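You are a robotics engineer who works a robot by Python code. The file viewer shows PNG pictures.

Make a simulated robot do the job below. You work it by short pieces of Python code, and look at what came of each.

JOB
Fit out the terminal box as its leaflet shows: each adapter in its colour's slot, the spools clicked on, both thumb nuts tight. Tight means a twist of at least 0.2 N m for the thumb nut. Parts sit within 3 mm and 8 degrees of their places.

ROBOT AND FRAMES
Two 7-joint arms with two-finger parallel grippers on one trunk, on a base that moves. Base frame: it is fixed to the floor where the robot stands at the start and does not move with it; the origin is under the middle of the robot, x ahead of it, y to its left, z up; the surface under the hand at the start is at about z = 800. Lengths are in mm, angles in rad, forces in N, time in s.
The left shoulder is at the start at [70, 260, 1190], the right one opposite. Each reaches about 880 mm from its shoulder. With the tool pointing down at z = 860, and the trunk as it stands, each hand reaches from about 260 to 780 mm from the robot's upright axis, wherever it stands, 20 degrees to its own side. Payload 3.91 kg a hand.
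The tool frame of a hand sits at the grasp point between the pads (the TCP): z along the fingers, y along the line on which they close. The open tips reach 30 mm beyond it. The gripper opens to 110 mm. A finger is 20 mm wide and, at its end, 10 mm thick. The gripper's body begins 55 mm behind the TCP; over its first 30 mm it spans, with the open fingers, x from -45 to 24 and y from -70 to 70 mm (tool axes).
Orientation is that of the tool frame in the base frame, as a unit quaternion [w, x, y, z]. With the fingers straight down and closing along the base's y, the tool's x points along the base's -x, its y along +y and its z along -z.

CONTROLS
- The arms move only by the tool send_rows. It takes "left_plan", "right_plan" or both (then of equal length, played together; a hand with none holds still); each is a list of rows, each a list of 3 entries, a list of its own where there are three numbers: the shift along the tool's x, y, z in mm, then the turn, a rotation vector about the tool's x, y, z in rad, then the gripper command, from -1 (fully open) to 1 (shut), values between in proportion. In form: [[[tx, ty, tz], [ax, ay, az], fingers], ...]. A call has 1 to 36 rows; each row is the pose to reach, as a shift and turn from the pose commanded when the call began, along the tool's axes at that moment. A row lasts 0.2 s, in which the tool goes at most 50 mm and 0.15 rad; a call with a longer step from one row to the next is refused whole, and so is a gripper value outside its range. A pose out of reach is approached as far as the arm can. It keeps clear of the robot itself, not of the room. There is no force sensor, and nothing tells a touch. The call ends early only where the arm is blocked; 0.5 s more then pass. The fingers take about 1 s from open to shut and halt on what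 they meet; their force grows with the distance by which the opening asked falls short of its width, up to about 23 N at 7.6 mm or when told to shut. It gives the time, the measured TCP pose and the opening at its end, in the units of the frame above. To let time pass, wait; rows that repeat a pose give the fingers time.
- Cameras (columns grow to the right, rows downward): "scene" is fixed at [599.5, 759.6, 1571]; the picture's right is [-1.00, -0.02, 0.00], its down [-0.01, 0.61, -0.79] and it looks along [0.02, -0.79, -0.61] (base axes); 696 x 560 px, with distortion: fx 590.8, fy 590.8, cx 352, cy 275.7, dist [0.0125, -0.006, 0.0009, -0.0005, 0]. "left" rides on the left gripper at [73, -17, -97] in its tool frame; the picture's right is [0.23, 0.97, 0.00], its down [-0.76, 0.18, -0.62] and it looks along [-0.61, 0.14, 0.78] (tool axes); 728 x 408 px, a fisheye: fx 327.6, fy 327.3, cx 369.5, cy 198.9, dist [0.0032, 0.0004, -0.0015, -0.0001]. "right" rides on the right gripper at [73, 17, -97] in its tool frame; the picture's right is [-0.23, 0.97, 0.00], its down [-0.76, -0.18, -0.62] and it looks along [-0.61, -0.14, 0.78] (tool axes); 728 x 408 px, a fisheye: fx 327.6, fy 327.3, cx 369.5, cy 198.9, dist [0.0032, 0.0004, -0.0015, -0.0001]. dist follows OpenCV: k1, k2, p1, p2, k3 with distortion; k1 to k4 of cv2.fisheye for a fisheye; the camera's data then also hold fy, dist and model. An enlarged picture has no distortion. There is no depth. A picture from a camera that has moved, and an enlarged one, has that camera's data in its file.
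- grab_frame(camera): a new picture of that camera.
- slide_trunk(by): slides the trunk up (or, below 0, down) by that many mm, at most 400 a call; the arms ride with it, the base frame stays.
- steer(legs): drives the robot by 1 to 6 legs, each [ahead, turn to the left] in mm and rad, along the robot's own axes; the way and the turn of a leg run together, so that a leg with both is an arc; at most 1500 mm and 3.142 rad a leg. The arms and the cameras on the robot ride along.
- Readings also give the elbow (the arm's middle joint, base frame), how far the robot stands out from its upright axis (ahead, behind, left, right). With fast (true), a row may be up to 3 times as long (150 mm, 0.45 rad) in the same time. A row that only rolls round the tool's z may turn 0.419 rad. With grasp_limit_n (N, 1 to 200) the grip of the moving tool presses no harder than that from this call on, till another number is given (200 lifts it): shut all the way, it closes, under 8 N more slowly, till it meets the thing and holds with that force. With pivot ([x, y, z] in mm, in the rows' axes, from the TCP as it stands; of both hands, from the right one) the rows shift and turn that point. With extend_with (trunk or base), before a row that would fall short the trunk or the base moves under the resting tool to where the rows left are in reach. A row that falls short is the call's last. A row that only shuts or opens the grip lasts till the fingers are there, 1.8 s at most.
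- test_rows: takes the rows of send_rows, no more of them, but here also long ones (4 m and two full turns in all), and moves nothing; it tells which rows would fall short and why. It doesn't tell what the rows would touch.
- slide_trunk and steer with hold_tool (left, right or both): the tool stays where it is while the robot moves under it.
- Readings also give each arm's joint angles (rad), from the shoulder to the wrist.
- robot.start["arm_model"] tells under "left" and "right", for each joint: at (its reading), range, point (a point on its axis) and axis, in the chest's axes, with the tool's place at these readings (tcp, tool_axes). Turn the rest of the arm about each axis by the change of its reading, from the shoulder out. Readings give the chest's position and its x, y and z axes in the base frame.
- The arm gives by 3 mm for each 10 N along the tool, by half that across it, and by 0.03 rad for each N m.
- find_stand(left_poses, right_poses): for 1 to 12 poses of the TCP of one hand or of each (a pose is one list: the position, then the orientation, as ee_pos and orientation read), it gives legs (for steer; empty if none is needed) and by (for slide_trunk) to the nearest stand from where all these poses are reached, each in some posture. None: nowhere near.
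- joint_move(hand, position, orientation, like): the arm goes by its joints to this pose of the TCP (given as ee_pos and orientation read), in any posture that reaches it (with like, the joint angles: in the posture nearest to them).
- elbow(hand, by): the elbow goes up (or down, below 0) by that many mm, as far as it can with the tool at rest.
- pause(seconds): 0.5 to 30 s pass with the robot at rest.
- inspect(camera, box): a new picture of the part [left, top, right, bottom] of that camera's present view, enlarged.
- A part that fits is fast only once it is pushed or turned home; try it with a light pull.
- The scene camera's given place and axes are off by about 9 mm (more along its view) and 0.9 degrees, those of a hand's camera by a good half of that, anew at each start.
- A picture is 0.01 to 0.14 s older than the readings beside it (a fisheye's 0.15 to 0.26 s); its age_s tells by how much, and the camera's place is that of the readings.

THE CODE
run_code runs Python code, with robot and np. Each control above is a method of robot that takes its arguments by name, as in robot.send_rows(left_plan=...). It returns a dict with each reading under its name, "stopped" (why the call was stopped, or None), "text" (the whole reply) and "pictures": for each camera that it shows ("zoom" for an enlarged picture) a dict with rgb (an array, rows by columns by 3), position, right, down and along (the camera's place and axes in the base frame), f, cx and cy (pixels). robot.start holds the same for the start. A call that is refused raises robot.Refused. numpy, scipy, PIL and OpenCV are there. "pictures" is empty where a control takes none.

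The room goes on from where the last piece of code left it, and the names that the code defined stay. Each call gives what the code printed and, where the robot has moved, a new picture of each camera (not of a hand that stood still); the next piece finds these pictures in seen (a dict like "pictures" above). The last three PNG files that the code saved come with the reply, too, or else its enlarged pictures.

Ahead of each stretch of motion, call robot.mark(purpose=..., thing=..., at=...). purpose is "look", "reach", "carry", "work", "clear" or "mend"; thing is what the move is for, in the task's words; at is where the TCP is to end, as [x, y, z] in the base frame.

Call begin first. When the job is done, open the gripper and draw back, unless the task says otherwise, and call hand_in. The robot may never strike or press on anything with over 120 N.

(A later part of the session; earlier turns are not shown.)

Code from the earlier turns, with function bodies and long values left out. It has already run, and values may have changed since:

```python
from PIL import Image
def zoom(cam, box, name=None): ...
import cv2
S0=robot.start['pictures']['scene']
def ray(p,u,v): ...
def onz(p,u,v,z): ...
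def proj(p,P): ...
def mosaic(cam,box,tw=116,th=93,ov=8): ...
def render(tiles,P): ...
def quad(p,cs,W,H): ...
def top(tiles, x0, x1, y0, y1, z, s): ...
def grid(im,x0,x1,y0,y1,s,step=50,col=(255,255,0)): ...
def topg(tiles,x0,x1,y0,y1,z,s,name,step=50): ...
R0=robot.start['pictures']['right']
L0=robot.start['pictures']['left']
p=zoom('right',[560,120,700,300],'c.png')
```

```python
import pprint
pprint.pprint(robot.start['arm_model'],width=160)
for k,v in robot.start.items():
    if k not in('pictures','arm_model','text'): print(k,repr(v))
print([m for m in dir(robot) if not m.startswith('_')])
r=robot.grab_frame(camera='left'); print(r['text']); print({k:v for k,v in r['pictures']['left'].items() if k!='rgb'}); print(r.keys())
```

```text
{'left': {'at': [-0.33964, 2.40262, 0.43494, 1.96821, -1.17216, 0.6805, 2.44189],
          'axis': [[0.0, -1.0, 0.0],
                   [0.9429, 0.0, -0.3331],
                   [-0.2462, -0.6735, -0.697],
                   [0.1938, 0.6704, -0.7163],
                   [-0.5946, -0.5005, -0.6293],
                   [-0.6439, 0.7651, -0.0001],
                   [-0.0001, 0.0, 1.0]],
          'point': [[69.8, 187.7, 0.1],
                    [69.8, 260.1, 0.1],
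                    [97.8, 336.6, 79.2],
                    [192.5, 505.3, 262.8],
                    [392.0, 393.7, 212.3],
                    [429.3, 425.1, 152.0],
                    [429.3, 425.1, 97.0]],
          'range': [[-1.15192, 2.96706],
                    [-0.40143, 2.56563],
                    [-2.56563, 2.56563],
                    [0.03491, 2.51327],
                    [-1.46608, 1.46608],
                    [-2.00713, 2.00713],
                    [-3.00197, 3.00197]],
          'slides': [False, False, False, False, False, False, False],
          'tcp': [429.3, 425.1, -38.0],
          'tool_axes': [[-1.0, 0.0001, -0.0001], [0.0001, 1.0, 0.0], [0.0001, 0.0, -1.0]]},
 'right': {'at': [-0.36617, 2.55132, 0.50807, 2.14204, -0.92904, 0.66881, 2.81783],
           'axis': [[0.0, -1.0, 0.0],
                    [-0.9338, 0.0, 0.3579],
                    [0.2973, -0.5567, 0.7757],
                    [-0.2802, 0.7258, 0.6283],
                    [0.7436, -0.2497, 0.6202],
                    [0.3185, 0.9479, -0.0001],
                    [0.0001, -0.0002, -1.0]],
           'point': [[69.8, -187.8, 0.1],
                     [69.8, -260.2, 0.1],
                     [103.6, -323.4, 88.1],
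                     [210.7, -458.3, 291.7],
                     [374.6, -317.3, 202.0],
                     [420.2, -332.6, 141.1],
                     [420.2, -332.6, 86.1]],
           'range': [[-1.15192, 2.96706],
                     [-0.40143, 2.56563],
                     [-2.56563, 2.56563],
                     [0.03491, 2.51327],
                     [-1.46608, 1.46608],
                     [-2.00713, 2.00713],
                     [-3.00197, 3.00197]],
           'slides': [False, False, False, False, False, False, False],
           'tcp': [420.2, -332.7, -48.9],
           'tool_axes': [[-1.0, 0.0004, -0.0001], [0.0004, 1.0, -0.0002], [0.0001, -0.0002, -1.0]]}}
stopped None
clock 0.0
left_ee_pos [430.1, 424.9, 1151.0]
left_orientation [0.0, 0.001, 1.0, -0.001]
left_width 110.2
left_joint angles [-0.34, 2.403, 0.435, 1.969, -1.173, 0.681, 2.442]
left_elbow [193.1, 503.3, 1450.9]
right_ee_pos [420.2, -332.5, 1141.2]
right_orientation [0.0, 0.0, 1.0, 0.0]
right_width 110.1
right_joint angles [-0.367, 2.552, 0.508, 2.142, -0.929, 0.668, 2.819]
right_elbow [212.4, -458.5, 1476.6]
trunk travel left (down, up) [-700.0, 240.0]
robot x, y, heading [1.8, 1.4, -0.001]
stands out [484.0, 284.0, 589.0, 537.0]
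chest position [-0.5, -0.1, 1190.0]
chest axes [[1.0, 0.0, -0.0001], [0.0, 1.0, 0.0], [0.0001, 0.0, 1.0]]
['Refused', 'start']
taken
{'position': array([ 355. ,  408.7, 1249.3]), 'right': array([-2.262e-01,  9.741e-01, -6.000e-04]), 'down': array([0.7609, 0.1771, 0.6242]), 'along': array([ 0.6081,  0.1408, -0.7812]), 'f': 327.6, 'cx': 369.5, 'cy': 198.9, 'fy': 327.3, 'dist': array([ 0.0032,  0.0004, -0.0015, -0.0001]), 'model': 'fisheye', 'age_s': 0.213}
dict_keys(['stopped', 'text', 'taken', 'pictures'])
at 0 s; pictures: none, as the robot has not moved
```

```python
from scipy.spatial.transform import Rotation as Rot, Slerp
from scipy.optimize import least_squares
np.set_printoptions(precision=3,suppress=True,linewidth=160)
AM=robot.start['arm_model']
def q2R(q): return Rot.from_quat([q[1],q[2],q[3],q[0]]).as_matrix()
def R2q(R):
    q=Rot.from_matrix(R).as_quat(); return [float(q[3]),float(q[0]),float(q[1]),float(q[2])]
def rv(v): return Rot.from_rotvec(v).as_matrix()
def lg(R): return Rot.from_matrix(R).as_rotvec()
def Rz(a): return rv([0,0,np.radians(a)])
RD=np.diag([-1.,1,-1])
def down(yaw): return Rz(yaw)@RD
def fk(hand,q,pts=False):
    m=AM[hand]; R=np.eye(3); t=np.zeros(3); P=[]
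    for i in range(7):
        a=np.array(m['axis'][i]); a=a/np.linalg.norm(a); c=np.array(m['point'][i])
        P.append(R@c+t)
        Ri=rv(a*(q[i]-m['at'][i])); t=t+R@(c-Ri@c); R=R@Ri
    T=np.array(m['tool_axes']).T
    if pts: return R@np.array(m['tcp'])+t,R@T,np.array(P)
    return R@np.array(m['tcp'])+t,R@T
def ik(hand,p,R,q0,chest=(0,0,1190,0)):
    m=AM[hand]; lo,hi=np.array(m['range']).T
    C=Rz(chest[3]); pc=C.T@(np.array(p,float)-np.array(chest[:3])); Rc=C.T@R
    q0=np.clip(q0,lo+1e-3,hi-1e-3)
    def f(q):
        a,B=fk(hand,q); return np.r_[a-pc,300*lg(Rc.T@B),0.3*(q-q0)]
    s=least_squares(f,q0,bounds=(lo,hi),max_nfev=80)
    return s.x,np.linalg.norm(s.fun[:6])
qL=np.array(AM['left']['at']); qR=np.array(AM['right']['at'])
for nm,h,p,yaw in [('slotL','left',(545,320,840),-106),('slotR','left',(490,140,840),-106),('ad',"left",(380,-86,830),-90),('ad2','left',(695,-118,830),0),
   ('tray','left',(760,-90,830),-106),('grom','left',(1005,205,830),-106),('grom2','left',(928,240,830),-106),
   ('pegL','right',(615,300,850),74),('pegR','right',(570,150,850),74),('slot','right',(510,220,840),74),('gr','right',(280,-565,830),0),('ot','right',(310,-360,830),74)]:
    for cz in (1190,1100):
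        q,e=ik(h,p,down(yaw),qL if h=='left' else qR,(0,0,cz,0)); print(nm,h,cz,q,round(e,1))
```

```text
slotL left 1190 [-1.152  2.566  0.521  1.792 -0.652  0.165  0.839] 41.7
slotL left 1100 [-1.129  2.566  0.767  1.721 -0.976  0.285  0.802] 0.0
slotR left 1190 [-1.152  2.566  0.776  2.109 -0.722  0.013  1.13 ] 121.8
slotR left 1100 [-1.152  2.566  1.035  2.096 -0.98   0.13   1.204] 83.3
ad left 1190 [-1.152  2.566  0.955  2.37  -0.635 -0.047  1.67 ] 278.9
ad left 1100 [-1.152  2.566  1.173  2.371 -0.785  0.067  1.792] 245.4
ad2 left 1190 [-1.152  2.566  0.937  1.929 -0.561  0.084  2.934] 368.2
ad2 left 1100 [-1.152  2.566  1.072  1.898 -0.666  0.135  2.956] 337.5
tray left 1190 [-1.152  2.566  0.913  1.837 -0.548  0.107  1.014] 376.9
tray left 1100 [-1.152  2.566  1.041  1.801 -0.651  0.151  1.024] 346.6
grom left 1190 [-1.152  2.566  0.684  1.369 -0.463  0.258  0.686] 384.3
grom left 1100 [-1.152  2.566  0.798  1.304 -0.563  0.29   0.637] 355.0
grom2 left 1190 [-1.152  2.566  0.65   1.391 -0.493  0.277  0.685] 315.8
grom2 left 1100 [-1.152  2.566  0.779  1.318 -0.62   0.317  0.626] 284.9
pegL right 1190 [-1.152  2.566  1.06   2.086 -0.527  0.054  1.809] 473.7
pegL right 1100 [-1.152  2.566  1.183  2.063 -0.602  0.104  1.851] 447.2
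pegR right 1190 [-1.152  2.566  1.005  2.099 -0.606  0.054  1.786] 344.2
pegR right 1100 [-1.152  2.566  1.16   2.075 -0.72   0.123  1.835] 315.4
slot right 1190 [-1.152  2.566  1.033  2.197 -0.572  0.027  1.87 ] 391.3
slot right 1100 [-1.152  2.566  1.183  2.179 -0.671  0.096  1.934] 362.0
gr right 1190 [-0.514  1.962 -0.394  2.066 -0.59  -0.071  2.055] 0.0
gr right 1100 [-0.184  2.123 -0.558  2.171 -0.663  0.088  2.101] 0.0
ot right 1190 [-1.152  2.396  0.287  2.415 -0.608 -0.409  1.522] 0.0
ot right 1100 [-0.771  2.566  0.034  2.513 -0.434 -0.188  1.542] 7.5
at 0 s; pictures: none, as the robot has not moved
```

```python
p=zoom('left',[470,145,550,225],'a.png');print(p['f'])
p=zoom('scene',[395,305,495,385],'b.png')
p=zoom('scene',[385,405,465,485],'c.png')
```

```text
2399.8
at 0 s; pictures: a.png, b.png, c.png
```

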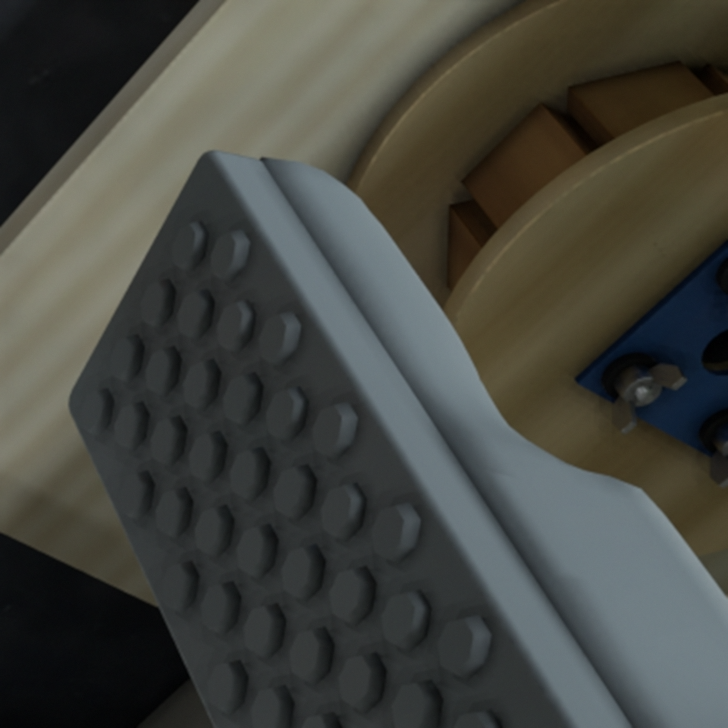

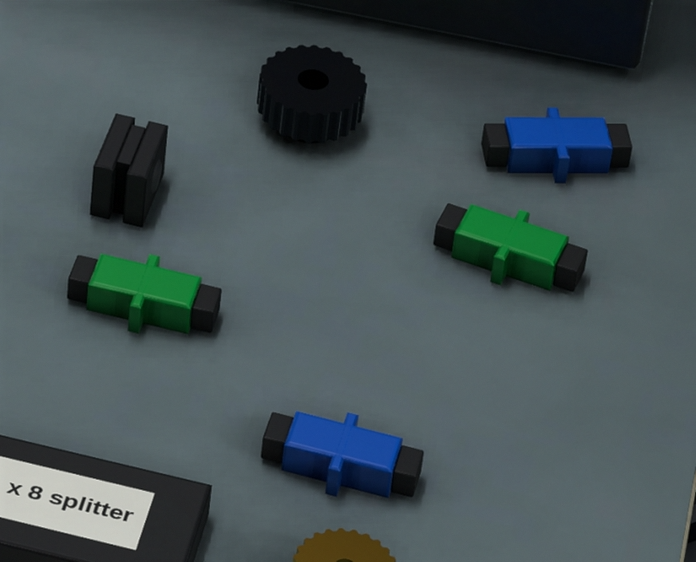

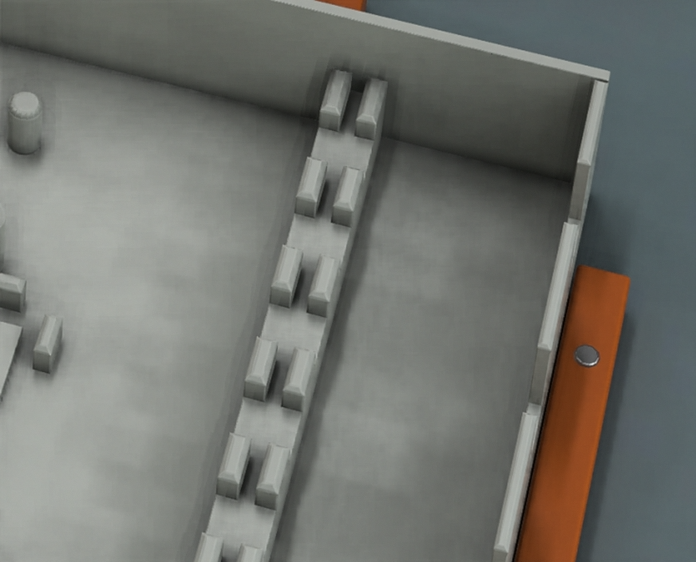

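```python
def _rod(a,th):
    K=np.array([[0,-a[2],a[1]],[a[2],0,-a[0]],[-a[1],a[0],0]])
    return np.eye(3)+np.sin(th)*K+(1-np.cos(th))*K@K
for h in AM:
    AM[h]['A']=[np.array(a)/np.linalg.norm(a) for a in AM[h]['axis']]
def fkj(hand,q):
    m=AM[hand]; R=np.eye(3); t=np.zeros(3); P=[];A=[]
    for i in range(7):
        a=m['A'][i]; c=np.array(m['point'][i])
        P.append(R@c+t); A.append(R@a)
        Ri=_rod(a,q[i]-m['at'][i]); t=t+R@(c-Ri@c); R=R@Ri
    p=R@np.array(m['tcp'])+t; P=np.array(P);A=np.array(A)
    J=np.vstack([np.cross(A,p-P).T,300*A.T])
    return p,R@np.array(m['tool_axes']).T,J,P
def ik(hand,p,R,q0,chest=(0,0,1190,0),it=80):
    lo,hi=np.array(AM[hand]['range']).T; lo=lo+.02;hi=hi-.02
    C=Rz(chest[3]); pc=C.T@(np.array(p,float)-np.array(chest[:3])); Rc=C.T@R
    q=np.clip(q0,lo,hi)
    for k in range(it):
        a,B,J,P=fkj(hand,q); e=np.r_[pc-a,300*lg(Rc@B.T)]
        n=np.linalg.norm(e)
        if n<0.05: break
        if n>100: e=e*100/n
        free=np.ones(7,bool)
        for _ in range(3):
            Jf=J*free; dq=Jf.T@np.linalg.solve(Jf@Jf.T+100*np.eye(6),e)
            bad=((q+dq<lo)&(q<=lo+1e-9))|((q+dq>hi)&(q>=hi-1e-9))
            if not bad.any(): break
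            free&=~bad
        q=np.clip(q+dq,lo,hi)
    return q,n
rng=np.random.default_rng(0)
def ikm(hand,p,R,chest=(0,0,1190,0),n=12):
    lo,hi=np.array(AM[hand]['range']).T; out=[]
    for i in range(n):
        q,e=ik(hand,p,R,lo+(hi-lo)*rng.random(7),chest); out.append((e,q))
    out.sort(key=lambda a:a[0]); return out
T=[('slotL','left',(545,320,840),-106),('slotR','left',(490,140,840),-106),('ad',"left",(380,-86,830),-90),('ad2','left',(695,-118,830),0),
   ('tray','left',(760,-90,830),-106),('grom','left',(1005,205,830),-106),('grom2','left',(928,240,830),-106),
   ('pegL','right',(615,300,850),74),('pegR','right',(570,150,850),74),('slot','right',(510,220,840),74),('gr','right',(280,-565,830),0),('ot','right',(310,-360,830),74)]
for nm,h,p,yaw in T:
    for cz in (1190,1050):
        o=ikm(h,p,down(yaw),(0,0,cz,0),8); print(nm,h,cz,round(o[0][0],1),o[0][1],sum(e<1 for e,q in o))
CMD={'left':(np.array([429.0,425.1,1152.0]),RD.copy()),'right':(np.array([420.,-332.6,1141.]),RD.copy())}
def row(hand,p,R,g):
    p0,R0=CMD[hand]; return [[float(x) for x in R0.T@(np.array(p,float)-p0)],[float(x) for x in lg(R0.T@R)],float(g)]
for nm,h,p,yaw in T[:4]+T[7:9]:
    print(nm,robot.test_rows(**{h+'_plan':[row(h,p,down(yaw),0)]})['text'])
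```

```text
slotL left 1190 0.0 [ 1.878 -0.214  2.546  1.662  0.648  0.228  1.458] 1
slotL left 1050 0.0 [ 2.198 -0.225  2.546  1.772  0.678  0.457  1.413] 3
slotR left 1190 0.0 [ 1.917  0.08  -2.546  1.838 -0.588  0.126  1.362] 1
slotR left 1050 0.0 [ 1.864  0.355 -1.816  1.889 -1.351  0.216  1.245] 1
ad left 1190 0.0 [ 1.487 -0.254 -1.824  1.609 -1.342 -0.09   1.862] 1
ad left 1050 0.0 [ 2.177 -0.325 -2.081  1.825 -0.748  0.392  2.164] 2
ad2 left 1190 87.0 [ 1.585 -0.381 -2.546  0.618 -0.64   0.702  2.982] 0
ad2 left 1050 80.2 [ 1.83  -0.381 -2.546  0.661 -0.682  0.931  2.982] 0
tray left 1190 109.3 [ 1.538 -0.381 -2.546  0.465 -0.692  0.704  1.036] 0
tray left 1050 102.2 [ 1.717 -0.381 -2.546  0.392 -0.784  0.991  0.971] 0
grom left 1190 381.1 [ 1.469 -0.24   2.546  0.055 -1.446  1.963  0.057] 0
grom left 1050 337.1 [ 1.595  0.113 -2.546  0.055  1.446  1.987  2.669] 0
grom2 left 1190 241.2 [ 1.069  0.48   0.821  1.004 -0.014 -1.987 -1.958] 0
grom2 left 1050 252.5 [ 1.267 -0.019 -0.052  0.689  0.357 -1.687 -2.18 ] 0
pegL right 1190 189.6 [ 1.731 -0.381 -2.546  0.975 -0.218  0.562  2.137] 0
pegL right 1050 181.3 [ 2.008 -0.381 -2.546  1.022 -0.091  0.786  2.332] 0
pegR right 1190 71.7 [ 1.799 -0.381 -2.546  1.116 -0.427  0.572  2.083] 0
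pegR right 1050 116.4 [ 1.572 -0.381 -2.546  0.118  1.446  1.987 -2.533] 0
slot right 1190 125.5 [ 1.813 -0.381 -2.546  1.258 -0.257  0.464  2.215] 0
slot right 1050 68.9 [ 1.703 -0.381 -1.571  1.027 -1.446  0.113  1.704] 0
gr right 1190 0.0 [-0.859  2.32  -0.579  2.075  0.014 -0.043  2.177] 3
gr right 1050 0.0 [-0.315  2.452 -0.726  2.203 -0.256  0.22   2.151] 3
ot right 1190 0.0 [-1.116  2.529  0.114  2.412 -0.397 -0.416  1.5  ] 3
ot right 1050 20.9 [ 2.394 -0.001  2.546  2.493  0.39   0.032  1.387] 0
slotL left hand would fall short: row 1 (row 1: joint 1, 2 at its end (1 is at the shoulder); short by 51.0 mm and 0.262 rad; another posture of the arm reaches the last pose; with extend_with the robot looks for a place from which the rows are in reach)
slotR left hand would fall short: row 1 (row 1: joint 1, 2 at its end (1 is at the shoulder); short by 155.0 mm and 0.663 rad; another posture of the arm reaches the last pose; with extend_with the robot looks for a place from which the rows are in reach)
ad left hand would fall short: row 1 (row 1: joint 1, 2 at its end (1 is at the shoulder); short by 349.0 mm and 0.89 rad; another posture of the arm reaches the last pose; with extend_with the robot looks for a place from which the rows are in reach)
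ad2 left hand would fall short: row 1 (row 1: joint 1, 2, 5 at its end (1 is at the shoulder); short by 463.0 mm and 0.0 rad; no clear posture reaches the last pose from here; it does with the base 200.0 mm ahead and 0.0 to the left; with extend_with the robot looks for a place from which the rows are in reach)
pegL right hand would fall short: row 1 (row 1: joint 2, 5 at its end (1 is at the shoulder); short by 592.0 mm and 1.047 rad; no clear posture reaches the last pose from here; with extend_with the robot looks for a place from which the rows are in reach)
pegR right hand would fall short: row 1 (row 1: joint 2, 5 at its end (1 is at the shoulder); short by 443.0 mm and 0.995 rad; no clear posture reaches the last pose from here; it does with the base 200.0 mm ahead and 0.0 to the left; it does with the tool turned by [0.244, -0.07, 0.0] rad about the base axes; with extend_with the robot looks for a place from which the rows are in reach)
at 0 s; pictures: scene
```

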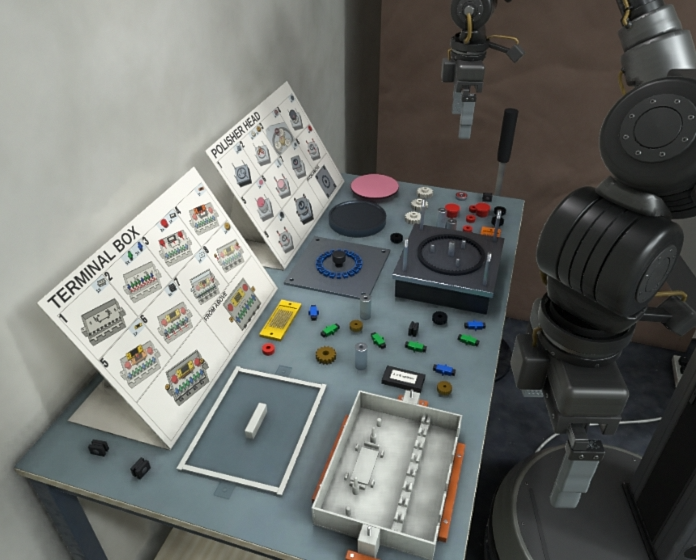

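```python
import time
# sample tool-down configurations analytically: choose q1..q4, solve q5,q6 for tool down
def batchrod(a,th):
    K=np.array([[0,-a[2],a[1]],[a[2],0,-a[0]],[-a[1],a[0],0]])
    return np.eye(3)+np.sin(th)[:,None,None]*K+(1-np.cos(th))[:,None,None]*(K@K)
def fkb(hand,Q,upto=7):
    m=AM[hand]; N=len(Q); R=np.tile(np.eye(3),(N,1,1)); t=np.zeros((N,3)); P=[]
    for i in range(upto):
        c=np.array(m['point'][i]); P.append(R@c+t)
        Ri=batchrod(m['A'][i],Q[:,i]-m['at'][i]); t=t+np.einsum('nij,nj->ni',R,c-Ri@c); R=R@Ri
    return R,t,P
def sample(hand,N,tz=np.array([0,0,-1.])):
    m=AM[hand]; lo,hi=np.array(m['range']).T; lo=lo+.05;hi=hi-.05
    Q=lo+(hi-lo)*rng.random((N,7)); Q[:,6]=0
    R,t,_=fkb(hand,Q,4)
    d=np.einsum('nji,j->ni',R,tz)
    a5,a6=m['A'][4],m['A'][5]; z0=np.array(m['tool_axes'][2])
    # z0 rotated about a6 by t6 must have d's component along a5
    A=z0@a5; B=np.cross(a6,z0)@a5; c=d@a5; rr=np.hypot(A,B); ph=np.arctan2(B,A)
    outs=[]
    for sg in (1,-1):
        t6=ph+sg*np.arccos(np.clip(c/rr,-1,1)); t6=(t6+np.pi)%(2*np.pi)-np.pi
        z1=batchrod(a6,t6)@z0
        u=z1-np.outer(z1@a5,a5); w=d-np.outer(d@a5,a5)
        t5=np.arctan2(np.cross(u,w)@a5,(u*w).sum(1))
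        Q2=Q.copy(); Q2[:,4]=(m['at'][4]+t5+np.pi)%(2*np.pi)-np.pi; Q2[:,5]=(m['at'][5]+t6+np.pi)%(2*np.pi)-np.pi
        outs.append(Q2[((Q2>=lo)&(Q2<=hi)).all(1)])
    Q=np.vstack(outs); R,t,P=fkb(hand,Q)
    p=R@np.array(m['tcp'])+t; X=R@np.array(m['tool_axes'][0])
    return Q,p,np.degrees(np.arctan2(-X[:,1],-X[:,0])),P[3]
t0=time.time()
SQ,SP,SY,SE=sample('left',1500000); print(len(SQ),time.time()-t0)
im=np.full((2*420,4*420,3),255,np.uint8)
for j,dz in enumerate((-450,-350,-250,-130)):
    for i,fam in enumerate((SQ[:,1]>np.pi/2,SQ[:,1]<np.pi/2)):
        s=fam&(abs(SP[:,2]-dz)<12)&(SE[:,2]>SP[:,2]+150)
        sub=np.full((420,420,3),255,np.uint8)
        for p,q in zip(SP[s],SQ[s]):
            cv2.circle(sub,(int((950-p[1])*.3),int((1000-p[0])*.3)),1,(200,0,0) if q[2]<0 else (0,0,200),-1)
        for g in range(-400,1001,200):
            cv2.line(sub,(int((950-g)*.3),0),(int((950-g)*.3),420),(0,0,0),1); cv2.line(sub,(0,int((1000-g)*.3)),(420,int((1000-g)*.3)),(0,0,0),1)
            cv2.putText(sub,str(g),(int((950-g)*.3),410),0,.35,(0,0,0)); cv2.putText(sub,str(g),(0,int((1000-g)*.3)),0,.35,(0,0,0))
        cv2.putText(sub,f'dz {dz} fam{i}',(150,15),0,.5,(0,100,0)); im[i*420:(i+1)*420,j*420:(j+1)*420]=sub
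Image.fromarray(im).save('a.png')
```

```text
652620 12.979246616363525
at 0 s; pictures: a.png
```

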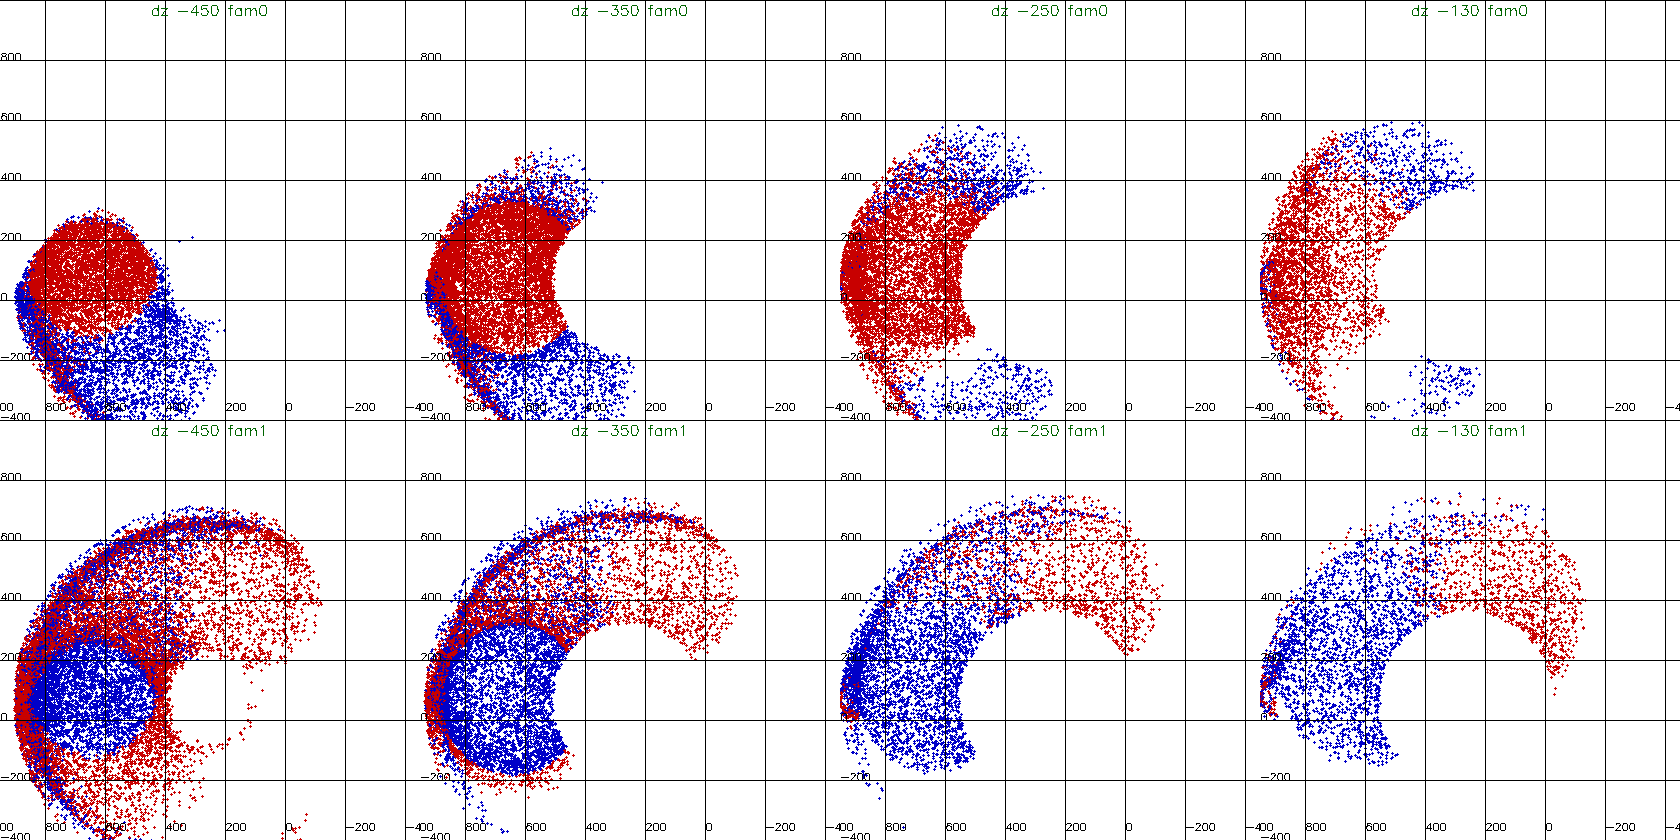

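```python
def tri(obs):
    A=np.zeros((3,3));b=np.zeros(3)
    for p,u,v in obs:
        d=ray(p,u,v); M=np.eye(3)-np.outer(d,d); A+=M; b+=M@p['position']
    X=np.linalg.solve(A,b)
    return X,[round(float(np.linalg.norm(np.cross(X-p['position'],ray(p,u,v)))),2) for p,u,v in obs]
pR=zoom('right',[0,0,250,300],'a.png'); print(pR['f'],pR['cx'],pR['cy'])
pS=zoom('scene',[440,60,696,460],'b.png')
print('pole top',tri([(S0,511,109),(R0,32,45)]),'grip end',tri([(S0,504,162),(R0,76,29)]))
print('stool',onz(L0,452,70,450),onz(L0,452,70,600),onz(L0,400,70,450),onz(L0,507,70,450))
print('disc',onz(S0,505,360,0))
```

```text
169.7 363.9 363.9
pole top (array([ 257.202, -614.704, 1023.25 ]), [8.93, 8.93]) grip end (array([ 213.069, -782.155,  801.228]), [13.29, 13.29])
stool [525.551 660.895 450.   ] [493.544 613.567 600.   ] [561.362 533.783 450.   ] [478.75  803.403 450.   ]
disc [  70.574 -784.28    -0.   ]
at 0 s; pictures: a.png, b.png
```

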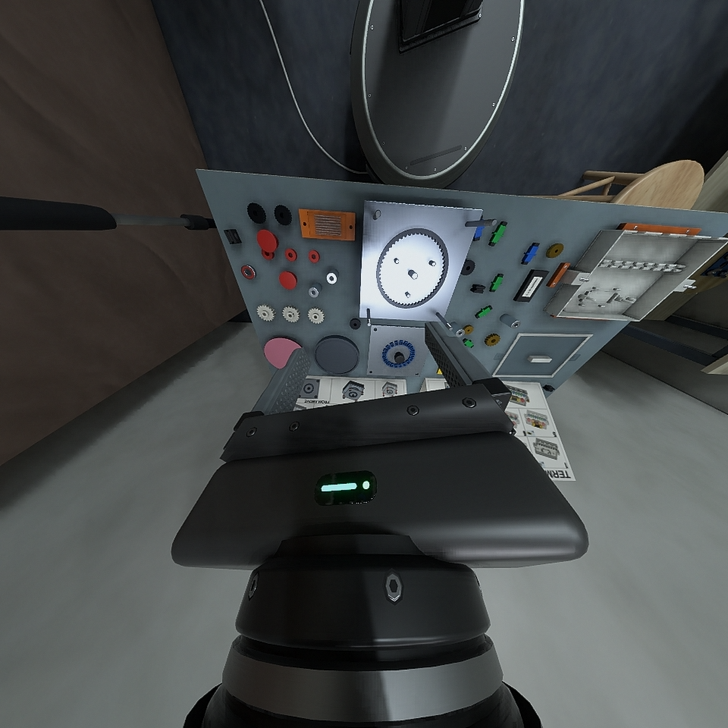

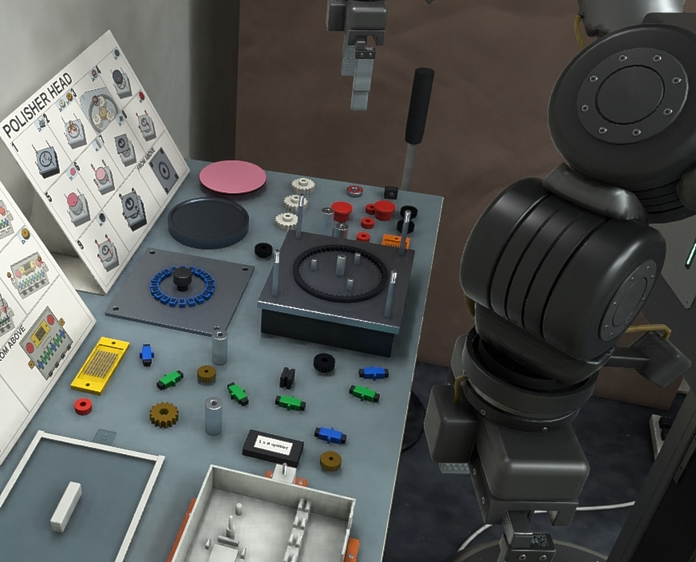

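```python
print('grip low end',tri([(S0,504,162),(pR,113,217)]))
X,_=tri([(S0,504,162),(pR,113,217)])
d=ray(S0,511,109); print('top',S0['position']+d*(X[1]-S0['position'][1])/d[1])
pl=zoom('left',[140,0,380,240]); pl2=zoom('left',[20,0,200,200]); pr=zoom('right',[490,0,728,200]); pr1=zoom('right',[150,0,390,135])
ps=zoom('scene',[300,375,490,560]); ps2=zoom('scene',[250,280,500,420])
print('disc',onz(pl2,90,55,20),onz(pl2,215,160,20),onz(pl2,57,100,20))
print('box FR',tri([(ps,552,123),(pl,168,138),(pr,522,460)]))
print('box BR',tri([(ps,240,48),(pl,148,431),(pr,386,632)]))
print('box BL',tri([(ps,96,404),(pl,494,573),(pr,552,640)]))
print('box FL',tri([(ps,471,511),(pl,597,339)]))
print('stud R',tri([(ps,398,47),(pl,111,296),(pr,450,559)]))
print('stud L',tri([(ps,268,463),(pl,553,497),(pr,663,573)]))
print('nut',tri([(ps,499,34),(pl,27,128),(pr,383,499)]))
print('table FL corner',onz(pl,698,317,800),'FR',tri([(S0,524,199),(pR,196,169)]))
print('lid corner',tri([(ps,139,29),(pl,133,475)]))
```

```text
grip low end (array([ 207.778, -790.39 ,  796.321]), [10.25, 10.25])
top [ 203.062 -790.39   952.703]
disc [  65.502 -834.562   20.   ] [ 137.588 -686.917   20.   ] [ 131.378 -933.331   20.   ]
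box FR (array([448.783, 158.15 , 835.418]), [7.76, 4.18, 11.48])
box BR (array([610.805, 110.331, 837.019]), [9.92, 2.6, 9.86])
box BL (array([671.852, 321.881, 836.76 ]), [9.69, 6.32, 9.79])
box FL (array([496.714, 373.411, 840.404]), [7.45, 7.45])
stud R (array([525.827, 121.983, 851.851]), [7.38, 2.43, 9.31])
stud L (array([594.67 , 357.993, 850.809]), [8.86, 7.37, 10.26])
nut (array([464.388,  71.407, 806.695]), [7.99, 1.63, 9.32])
table FL corner [477.343 434.216 800.   ] FR (array([ 192.429, -582.198,  794.112]), [8.87, 8.87])
lid corner (array([656.988,  84.834, 820.775]), [0.88, 0.88])
at 0 s; pictures: 071_zoom.png, 072_zoom.png, 073_zoom.png
```

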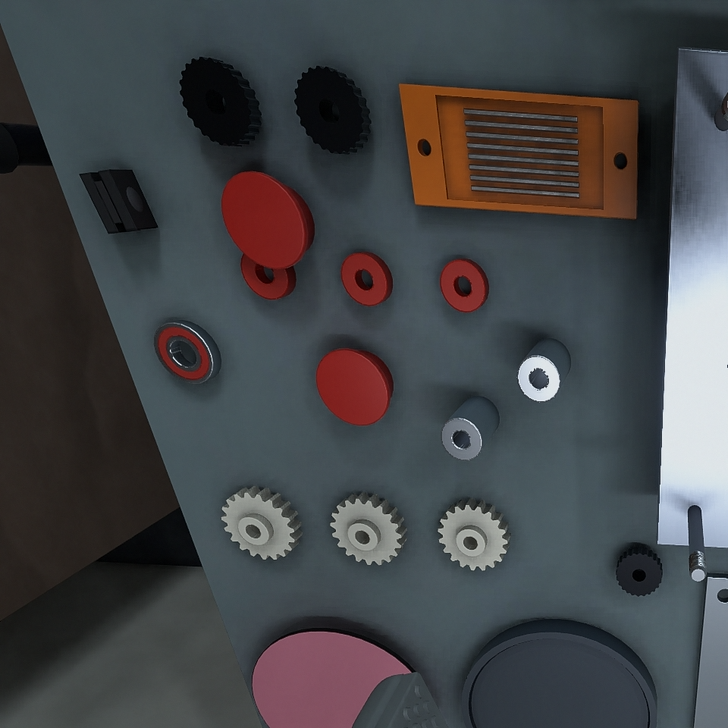

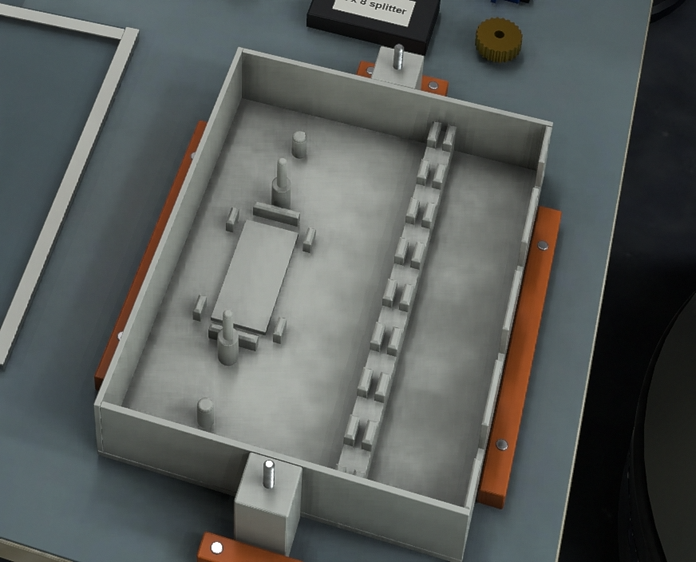

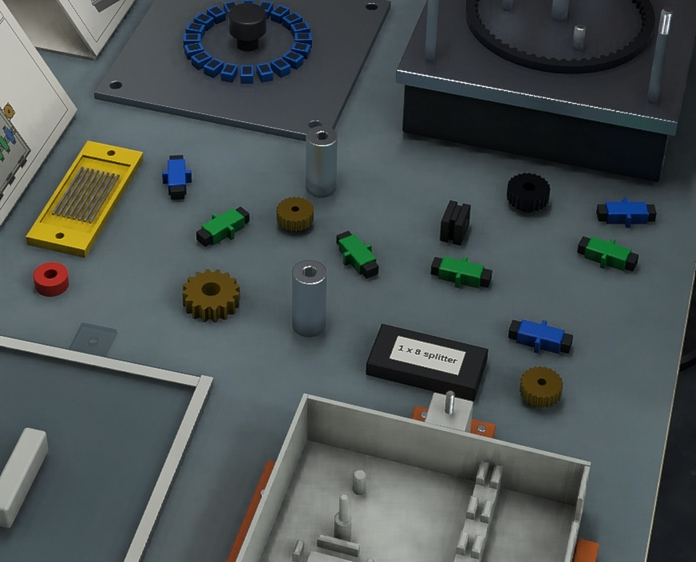

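```python
def sideview(cam,box,hand,name):
    p=zoom(cam,box); im=p['rgb'].copy(); p0,R0_=CMD[hand]
    for z in range(30,-260,-30):
        for x in range(-90,130,30):
            u,v=proj(p,p0+R0_@np.array([x,0,z])); cv2.drawMarker(im,(int(u),int(v)),(255,255,0) if x else (255,0,0),cv2.MARKER_CROSS,5,1)
    Image.fromarray(im).save(name); return p
sideview('scene',[400,0,580,145],'right','a.png')
sideview('scene',[470,280,696,520],'left','b.png')
p=zoom('scene',[385,215,515,320],'c.png'); ps3=p
pr2=zoom('right',[350,0,560,150]); 
```

```text
at 0 s; pictures: a.png, b.png, c.png
```

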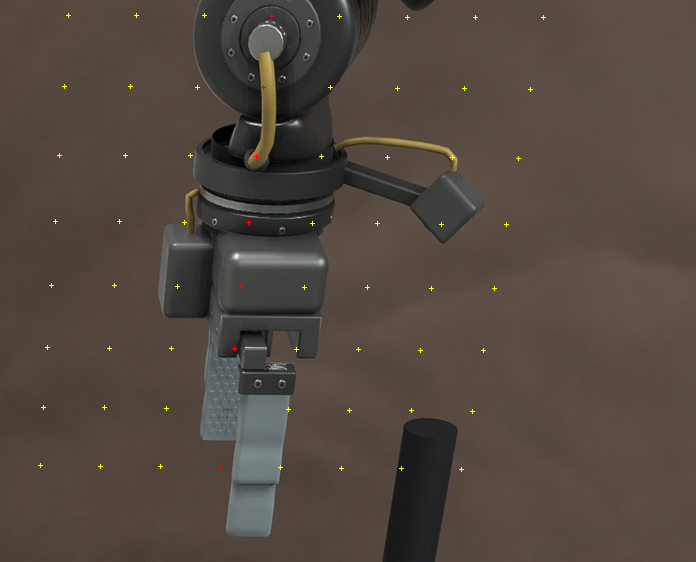

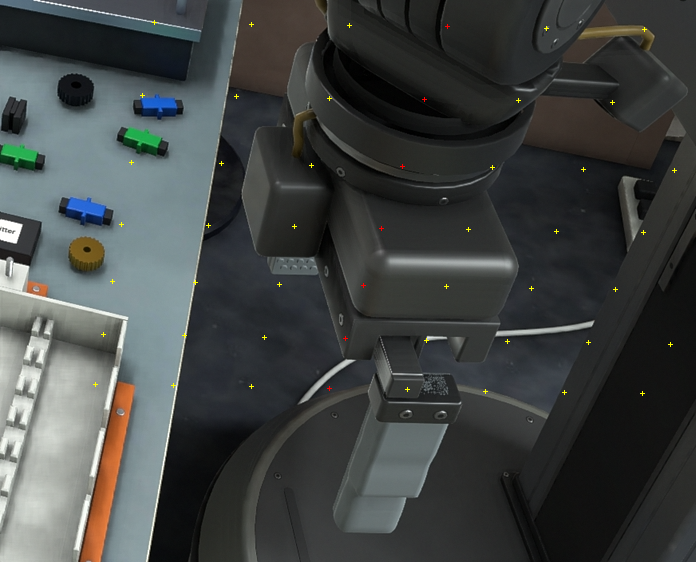

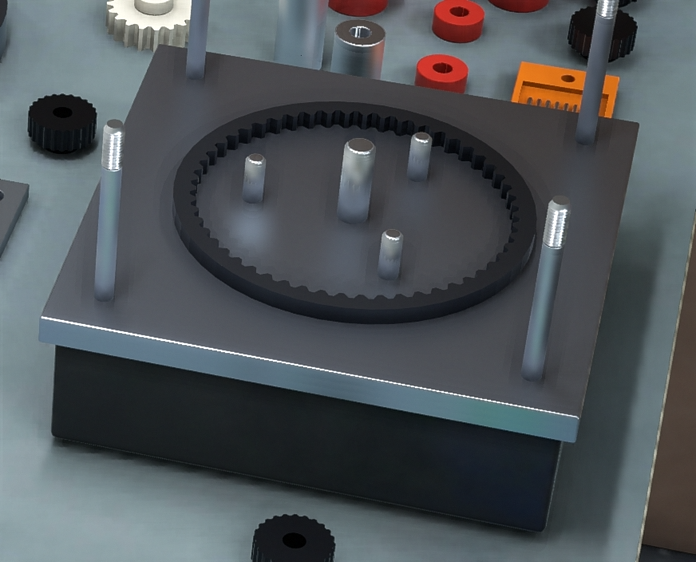

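```python
Image.fromarray(pr2['rgb']).save('a.png')
print(proj(R0,CMD['left'][0]),proj(L0,CMD['right'][0]))
p=zoom('right',[640,0,728,200],'b.png')
```

```text
[864.786 117.294] [-119.599   99.791]
at 0 s; pictures: a.png, b.png
```

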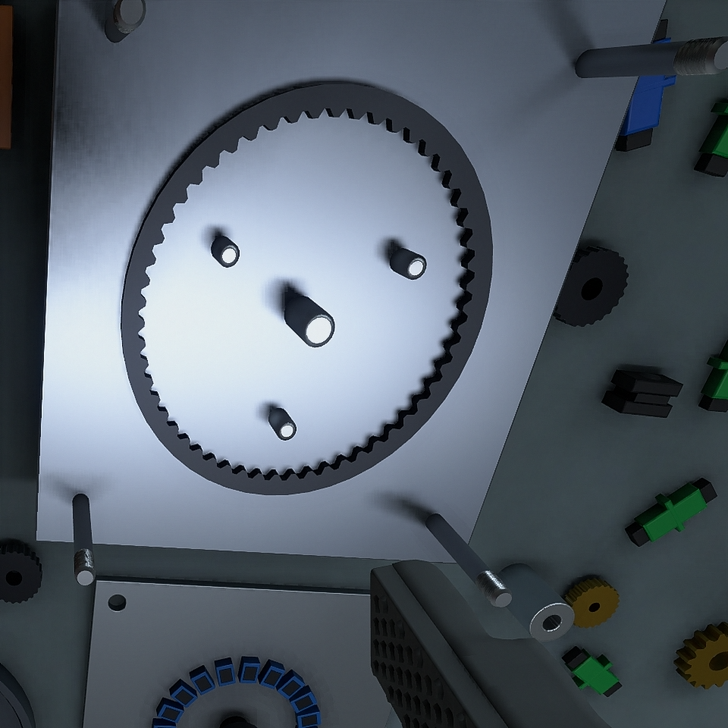

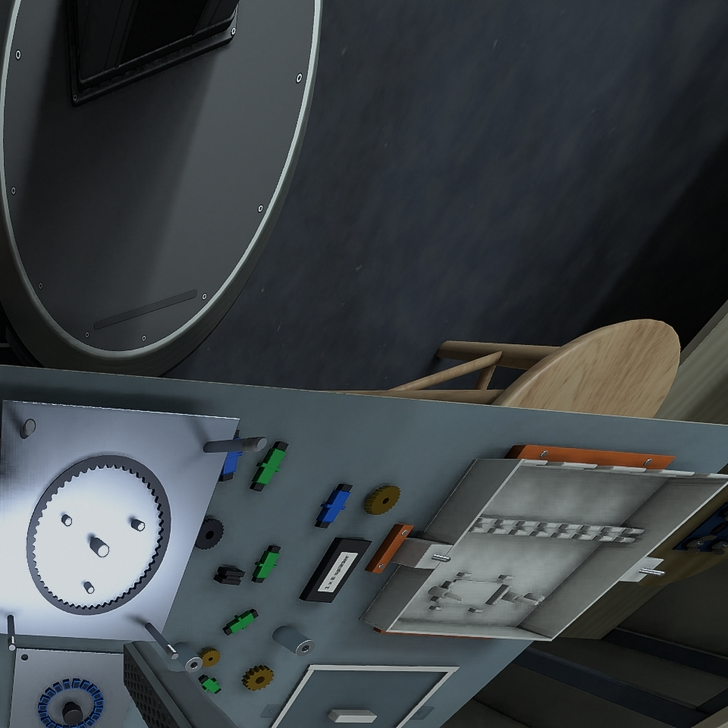

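```python
def camR(p): 
    M=np.stack([p['right'],p['down'],p['along']],1); U,_,V=np.linalg.svd(M); return U@V
def corr(p,x):
    R=camR(p); q=dict(p); q['position']=np.array(p['position'])+R@x[:3]; R2=R@rv(x[3:]); q['right'],q['down'],q['along']=R2.T; return q
OB={'FR':[('s',ps,552,123),('l',pl,168,138),('r',pr,522,460)],
'BR':[('s',ps,240,48),('l',pl,148,431),('r',pr,386,632)],
'BL':[('s',ps,96,404),('l',pl,494,573),('r',pr,552,640)],
'FL':[('s',ps,471,511),('l',pl,597,339)],
'studR':[('s',ps,398,47),('l',pl,111,296),('r',pr,450,559)],
'studL':[('s',ps,268,463),('l',pl,553,497),('r',pr,663,573)],
'nut1':[('s',ps,499,34),('l',pl,27,128),('r',pr,383,499)],
'nut2':[('s',ps2,294,208),('l',pl2,310,601),('r',pr2,595,607)],
'gear':[('s',ps2,211,288),('l',pl,14,465),('r',pr2,712,661)],
'sp1':[('s',ps2,309,271),('l',pl2,367,619),('r',pr,306,647)],
'sp2':[('s',ps2,322,135),('l',pl2,234,589),('r',pr2,551,622)],
'bnut':[('s',ps3,294,540),('l',pl2,188,429),('r',pr2,592,289)],
'bnut2':[('s',ps3,62,112),('r',pr2,14,578)],
'pstBL':[('s',ps3,114,123),('r',pr2,503,599)],
'pstFL':[('s',ps3,560,201),('r',pr,262,443)],
'pc':[('s',ps3,360,145),('r',pr2,319,329)],
'p1':[('s',ps3,256,157),('r',pr2,288,430)],
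'plBL':[('s',ps3,39,317),('r',pr2,465,562),('l',pl2,113,527)],
'plFR':[('s',ps3,639,123),('r',pr1,679,48)],
'plBR':[('s',ps3,157,44),('r',pr2,36,541)],
'plFL':[('s',ps3,578,418),('r',pr,240,418)],
'otH':[('s',ps3,569,78),('r',pr1,425,147)],
'red1':[('s',ps3,441,67),('r',pr1,463,285)],
'red2':[('s',ps3,459,12),('r',pr1,366,278)],
'sp3':[('s',ps3,360,33),('r',pr1,539,378)],
'redL':[('s',ps2,51,272),('l',pl,51,582)],
'scr1':[('s',ps,543,245),('l',pl,313,179),('r',pr,545,454)],
'scr2':[('s',ps,502,444),('l',pl,514,288),('r',pr,649,462)],
'scr3':[('s',ps,433,85),('l',pl,128,230)],
}
names=list(OB)
def res(x):
    c={'s':x[0:6],'l':x[6:12],'r':x[12:18]}; X=x[18:].reshape(-1,3); r=[]
    for n,P in zip(names,X):
        for k,p,u,v in OB[n]: r+=list((proj(corr(p,c[k]),P)-[u,v])/1.5)
    r+=list(c['s']/([5]*3+[.009]*3))+list(c['l']/([3]*3+[.005]*3))+list(c['r']/([3]*3+[.005]*3))
    return np.array(r)
x0=np.r_[np.zeros(18),np.ravel([tri([o[1:] for o in OB[n]])[0] for n in names])]
s=least_squares(res,x0,loss='soft_l1',x_scale='jac')
print(s.x[:18].reshape(3,6),np.sqrt(np.mean(s.fun**2)))
PT=dict(zip(names,s.x[18:].reshape(-1,3)))
for n in names: print(n,PT[n])
CS=s.x[:6].copy(); CL0=s.x[6:12].copy(); CR0=s.x[12:18].copy()
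```

```text
[[ 0.598 -0.187 -7.8    0.    -0.011  0.   ]
 [-6.41   0.346 10.936 -0.001 -0.002  0.002]
 [ 0.459 -1.498 -4.167  0.005  0.009 -0.003]] 1.2410725853911744
FR [450.524 162.367 838.876]
BR [611.611 116.02  839.806]
BL [670.749 325.401 841.026]
FL [506.148 361.243 823.265]
studR [527.16  127.232 855.198]
studL [593.96  360.101 856.019]
nut1 [467.337  76.866 810.153]
nut2 [622.225 -75.364 811.562]
gear [676.31   -1.626 807.549]
sp1 [609.81   19.99  845.672]
sp2 [ 604.308 -114.498  844.867]
bnut [ 459.466 -100.889  812.629]
bnut2 [ 535.304 -379.72   812.01 ]
pstBL [ 527.411 -181.533  939.662]
pstFL [ 374.563 -137.355  938.789]
pc [ 429.257 -235.948  894.226]
p1 [ 466.954 -246.421  880.966]
plBL [ 551.416 -166.552  862.912]
plFR [ 307.322 -303.462  860.546]
plBR [ 498.044 -357.964  861.089]
plFL [ 361.413 -113.549  861.198]
otH [ 308.64  -424.705  803.059]
red1 [ 364.239 -428.896  805.276]
red2 [ 350.402 -475.767  805.032]
sp3 [ 407.488 -397.499  842.58 ]
redL [781.77  -12.109 808.02 ]
scr1 [458.449 215.725 810.726]
scr2 [488.716 322.313 811.213]
scr3 [506.233 114.553 810.884]
at 0 s; pictures: none, as the robot has not moved
```

```python
from scipy.spatial import cKDTree
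from scipy.optimize import minimize
lo_,hi_=np.array(AM['left']['range']).T
def margin(q): return np.minimum(q-lo_,hi_-q)
famR=(SQ[:,1]<np.pi/2)&(SQ[:,2]<0)&(SQ[:,0]>0.5)&(SQ[:,4]<0.8)&(np.abs(SQ[:,5])<1.6)
FQ,FP,FY=SQ[famR],SP[famR],SY[famR]; FT=cKDTree(FP); print(len(FQ))
def best(p,R,chest,k=25):
    C=Rz(chest[3]); pc=C.T@(np.array(p,float)-np.array(chest[:3])); Rc=C.T@R
    d,ii=FT.query(pc,k)
    yaw=np.degrees(np.arctan2(-Rc[1,0],-Rc[0,0]))
    m=np.array([margin(FQ[i])[:6].min() for i in ii]); out=(-1,None)
    for i in ii[np.argsort(-m)[:3]]:
        q=FQ[i].copy(); q[6]=np.radians((yaw-FY[i]+180)%360-180)
        q,e=ik('left',p,R,q,chest)
        mm=margin(q).min() if e<0.5 else -e/100
        if mm>out[0] or out[1] is None: out=(mm,q)
    return out
BC=np.array([559,242.]); BH=-16.0
def bx(a,b,z=0):  # a: depth from centre (away), b: to the left
    return np.r_[BC,0]+Rz(BH)@np.array([a,b,z])
PA=[('B1',(464,34),-106),('G1',(512,-22),-102),('G2',(412,-42),-110),('B2',(392,-82),-90),('G3',(579,-38),-152),('G4',(672,-62),-52),('B3',(707,-114),-178),
('s1',bx(-30,87.5)[:2],-106),('s8',bx(-30,-87.5)[:2],-106)]
for hd in (-25,-32,-40,-48):
  for cz in (1190,1250,1310):
    print(hd,cz,[ (n,round(min(best((*p,z),down(y),(0,0,cz,hd))[0] for z in (830,920)),2)) for n,p,y in PA])
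```

```text
93812
-25 1190 [('B1', np.float64(0.23)), ('G1', np.float64(0.39)), ('G2', np.float64(0.26)), ('B2', np.float64(0.32)), ('G3', np.float64(0.36)), ('G4', np.float64(0.35)), ('B3', np.float64(0.26)), ('s1', np.float64(0.07)), ('s8', np.float64(0.22))]
-25 1250 [('B1', np.float64(0.3)), ('G1', np.float64(0.41)), ('G2', np.float64(0.33)), ('B2', np.float64(0.39)), ('G3', np.float64(0.4)), ('G4', np.float64(0.37)), ('B3', np.float64(0.29)), ('s1', np.float64(0.24)), ('s8', np.float64(0.29))]
-25 1310 [('B1', np.float64(0.4)), ('G1', np.float64(0.4)), ('G2', np.float64(0.38)), ('B2', np.float64(0.42)), ('G3', np.float64(0.43)), ('G4', np.float64(0.41)), ('B3', np.float64(0.14)), ('s1', np.float64(0.37)), ('s8', np.float64(0.39))]
-32 1190 [('B1', np.float64(0.11)), ('G1', np.float64(0.38)), ('G2', np.float64(0.14)), ('B2', np.float64(0.2)), ('G3', np.float64(0.33)), ('G4', np.float64(0.33)), ('B3', np.float64(0.32)), ('s1', np.float64(0.03)), ('s8', np.float64(0.12))]
-32 1250 [('B1', np.float64(0.19)), ('G1', np.float64(0.39)), ('G2', np.float64(0.21)), ('B2', np.float64(0.27)), ('G3', np.float64(0.38)), ('G4', np.float64(0.38)), ('B3', np.float64(0.36)), ('s1', np.float64(0.1)), ('s8', np.float64(0.2))]
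-32 1310 [('B1', np.float64(0.3)), ('G1', np.float64(0.39)), ('G2', np.float64(0.32)), ('B2', np.float64(0.38)), ('G3', np.float64(0.43)), ('G4', np.float64(0.43)), ('B3', np.float64(0.35)), ('s1', np.float64(0.37)), ('s8', np.float64(0.31))]
-40 1190 [('B1', np.float64(-0.07)), ('G1', np.float64(0.24)), ('G2', np.float64(-0.02)), ('B2', np.float64(0.07)), ('G3', np.float64(0.32)), ('G4', np.float64(0.32)), ('B3', np.float64(0.29)), ('s1', np.float64(0.39)), ('s8', np.float64(0.02))]
-40 1250 [('B1', np.float64(0.07)), ('G1', np.float64(0.31)), ('G2', np.float64(0.08)), ('B2', np.float64(0.14)), ('G3', np.float64(0.35)), ('G4', np.float64(0.38)), ('B3', np.float64(0.36)), ('s1', np.float64(0.45)), ('s8', np.float64(0.11))]
-40 1310 [('B1', np.float64(0.19)), ('G1', np.float64(0.41)), ('G2', np.float64(0.2)), ('B2', np.float64(0.26)), ('G3', np.float64(0.4)), ('G4', np.float64(0.43)), ('B3', np.float64(0.38)), ('s1', np.float64(0.55)), ('s8', np.float64(0.24))]
-48 1190 [('B1', np.float64(-0.33)), ('G1', np.float64(0.12)), ('G2', np.float64(-0.33)), ('B2', np.float64(-0.19)), ('G3', np.float64(0.27)), ('G4', np.float64(0.27)), ('B3', np.float64(0.31)), ('s1', np.float64(0.13)), ('s8', np.float64(-0.14))]
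-48 1250 [('B1', np.float64(-0.11)), ('G1', np.float64(0.19)), ('G2', np.float64(-0.12)), ('B2', np.float64(0.02)), ('G3', np.float64(0.33)), ('G4', np.float64(0.33)), ('B3', np.float64(0.36)), ('s1', np.float64(0.44)), ('s8', np.float64(0.05))]
-48 1310 [('B1', np.float64(0.09)), ('G1', np.float64(0.31)), ('G2', np.float64(0.09)), ('B2', np.float64(0.14)), ('G3', np.float64(0.38)), ('G4', np.float64(0.42)), ('B3', np.float64(0.42)), ('s1', np.float64(0.53)), ('s8', np.float64(0.19))]
at 0 s; pictures: none, as the robot has not moved
```

```python
LOG=[]; ST={}
def keep(r,tag=''):
    for k,v in r.items():
        if k not in('pictures','text','stopped'): ST[k]=v
    LOG.append((tag,dict(ST),CMD['left'][0].copy(),CMD['left'][1].copy()))
    if r.get('stopped'): print('STOPPED',r['stopped'])
    return r
def tiles(cam,box,t=120,ov=14):
    W,H=(696,560) if cam=='scene' else (728,408)
    x0,y0,x1,y1=[int(round(b)) for b in box]; x0=max(x0,0);y0=max(y0,0);x1=min(x1,W);y1=min(y1,H)
    nx=max(1,int(np.ceil((x1-x0-ov)/(t-ov)))); ny=max(1,int(np.ceil((y1-y0-ov)/(t-ov)))); out=[]
    for y in (np.linspace(y0,y1-t,ny) if ny>1 else [(y0+y1-t)/2]):
        for x in (np.linspace(x0,x1-t,nx) if nx>1 else [(x0+x1-t)/2]):
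            x=int(np.clip(x,0,W-t)); y=int(np.clip(y,0,H-t)); out.append(zoom(cam,[x,y,x+t,y+t]))
    return out
SH={}
def shot(name,box=(110,0,620,330),t=120):
    raw=robot.grab_frame(camera='left')['pictures']['left']
    SH[name]={'raw':raw,'tiles':tiles('left',box,t),'st':dict(ST),'cmd':(CMD['left'][0].copy(),CMD['left'][1].copy())}
    return SH[name]
keep(robot.start,'start'); shot('s0',(20,0,620,330))
robot.mark(purpose='reach',thing='blue adapter',at=[464,34,832])
r=keep(robot.steer(legs=[[0,-0.524]]),'steer'); print(r['text'])
shot('s1')
r=keep(robot.slide_trunk(by=90),'trunk'); print(r['text'])
shot('s2')
for n in SH:
    s_=SH[n]; R=q2R(s_['st']['left_orientation']); print(n,R.T@(s_['raw']['position']-s_['st']['left_ee_pos']),(R.T@camR(s_['raw'])).ravel())
Image.fromarray(SH['s1']['raw']['rgb']).save('a.png')
```

```text
clock: 2.0
left_ee_pos: [586.5, 150.9, 1152.6]
left_orientation: [0.0, 0.261, 0.965, -0.001]
left_width: 110.2
left_joint angles: [-0.339, 2.403, 0.435, 1.967, -1.173, 0.682, 2.44]
left_elbow: [420.9, 339.3, 1455.5]
right_ee_pos: [196.9, -497.9, 1141.1]
right_orientation: [0.001, 0.262, 0.965, 0.0]
right_width: 110.1
right_joint angles: [-0.367, 2.55, 0.508, 2.143, -0.929, 0.667, 2.819]
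right_elbow: [-52.9, -500.3, 1483.8]
trunk travel left (down, up): [-700.0, 240.0]
robot x, y, heading: [4.1, 0.5, -0.52]
stands out: [484.0, 284.0, 589.0, 536.0]
chest position: [0.5, 0.8, 1189.9]
chest axes: [[0.8639, -0.5037, -0.0001], [0.5037, 0.8639, -0.0007], [0.0005, 0.0006, 1.0]]
clock: 3.7
left_ee_pos: [585.8, 151.6, 1241.1]
left_orientation: [-0.001, 0.261, 0.965, 0.0]
left_width: 110.2
left_joint angles: [-0.34, 2.402, 0.436, 1.969, -1.173, 0.681, 2.442]
left_elbow: [421.8, 338.1, 1539.7]
right_ee_pos: [196.6, -499.3, 1229.8]
right_orientation: [-0.001, 0.26, 0.965, 0.0]
right_width: 110.1
right_joint angles: [-0.367, 2.552, 0.504, 2.143, -0.925, 0.668, 2.819]
right_elbow: [-47.3, -501.7, 1570.0]
trunk travel left (down, up): [-790.0, 150.0]
robot x, y, heading: [4.1, 0.5, -0.52]
stands out: [484.0, 284.0, 589.0, 537.0]
chest position: [-0.2, -0.6, 1279.0]
chest axes: [[0.8643, -0.5029, -0.0006], [0.5029, 0.8643, -0.0001], [0.0006, -0.0002, 1.0]]
s0 [ 75.067 -16.547 -98.267] [ 0.228 -0.761 -0.608  0.974  0.177  0.144 -0.001 -0.625  0.781]
s1 [ 74.245 -16.917 -96.606] [ 0.228 -0.763 -0.605  0.974  0.177  0.143 -0.002 -0.621  0.783]
s2 [ 72.997 -16.955 -99.25 ] [ 0.227 -0.76  -0.609  0.974  0.177  0.142  0.    -0.625  0.781]
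at 4 s; pictures: scene, right, left, a.png
```

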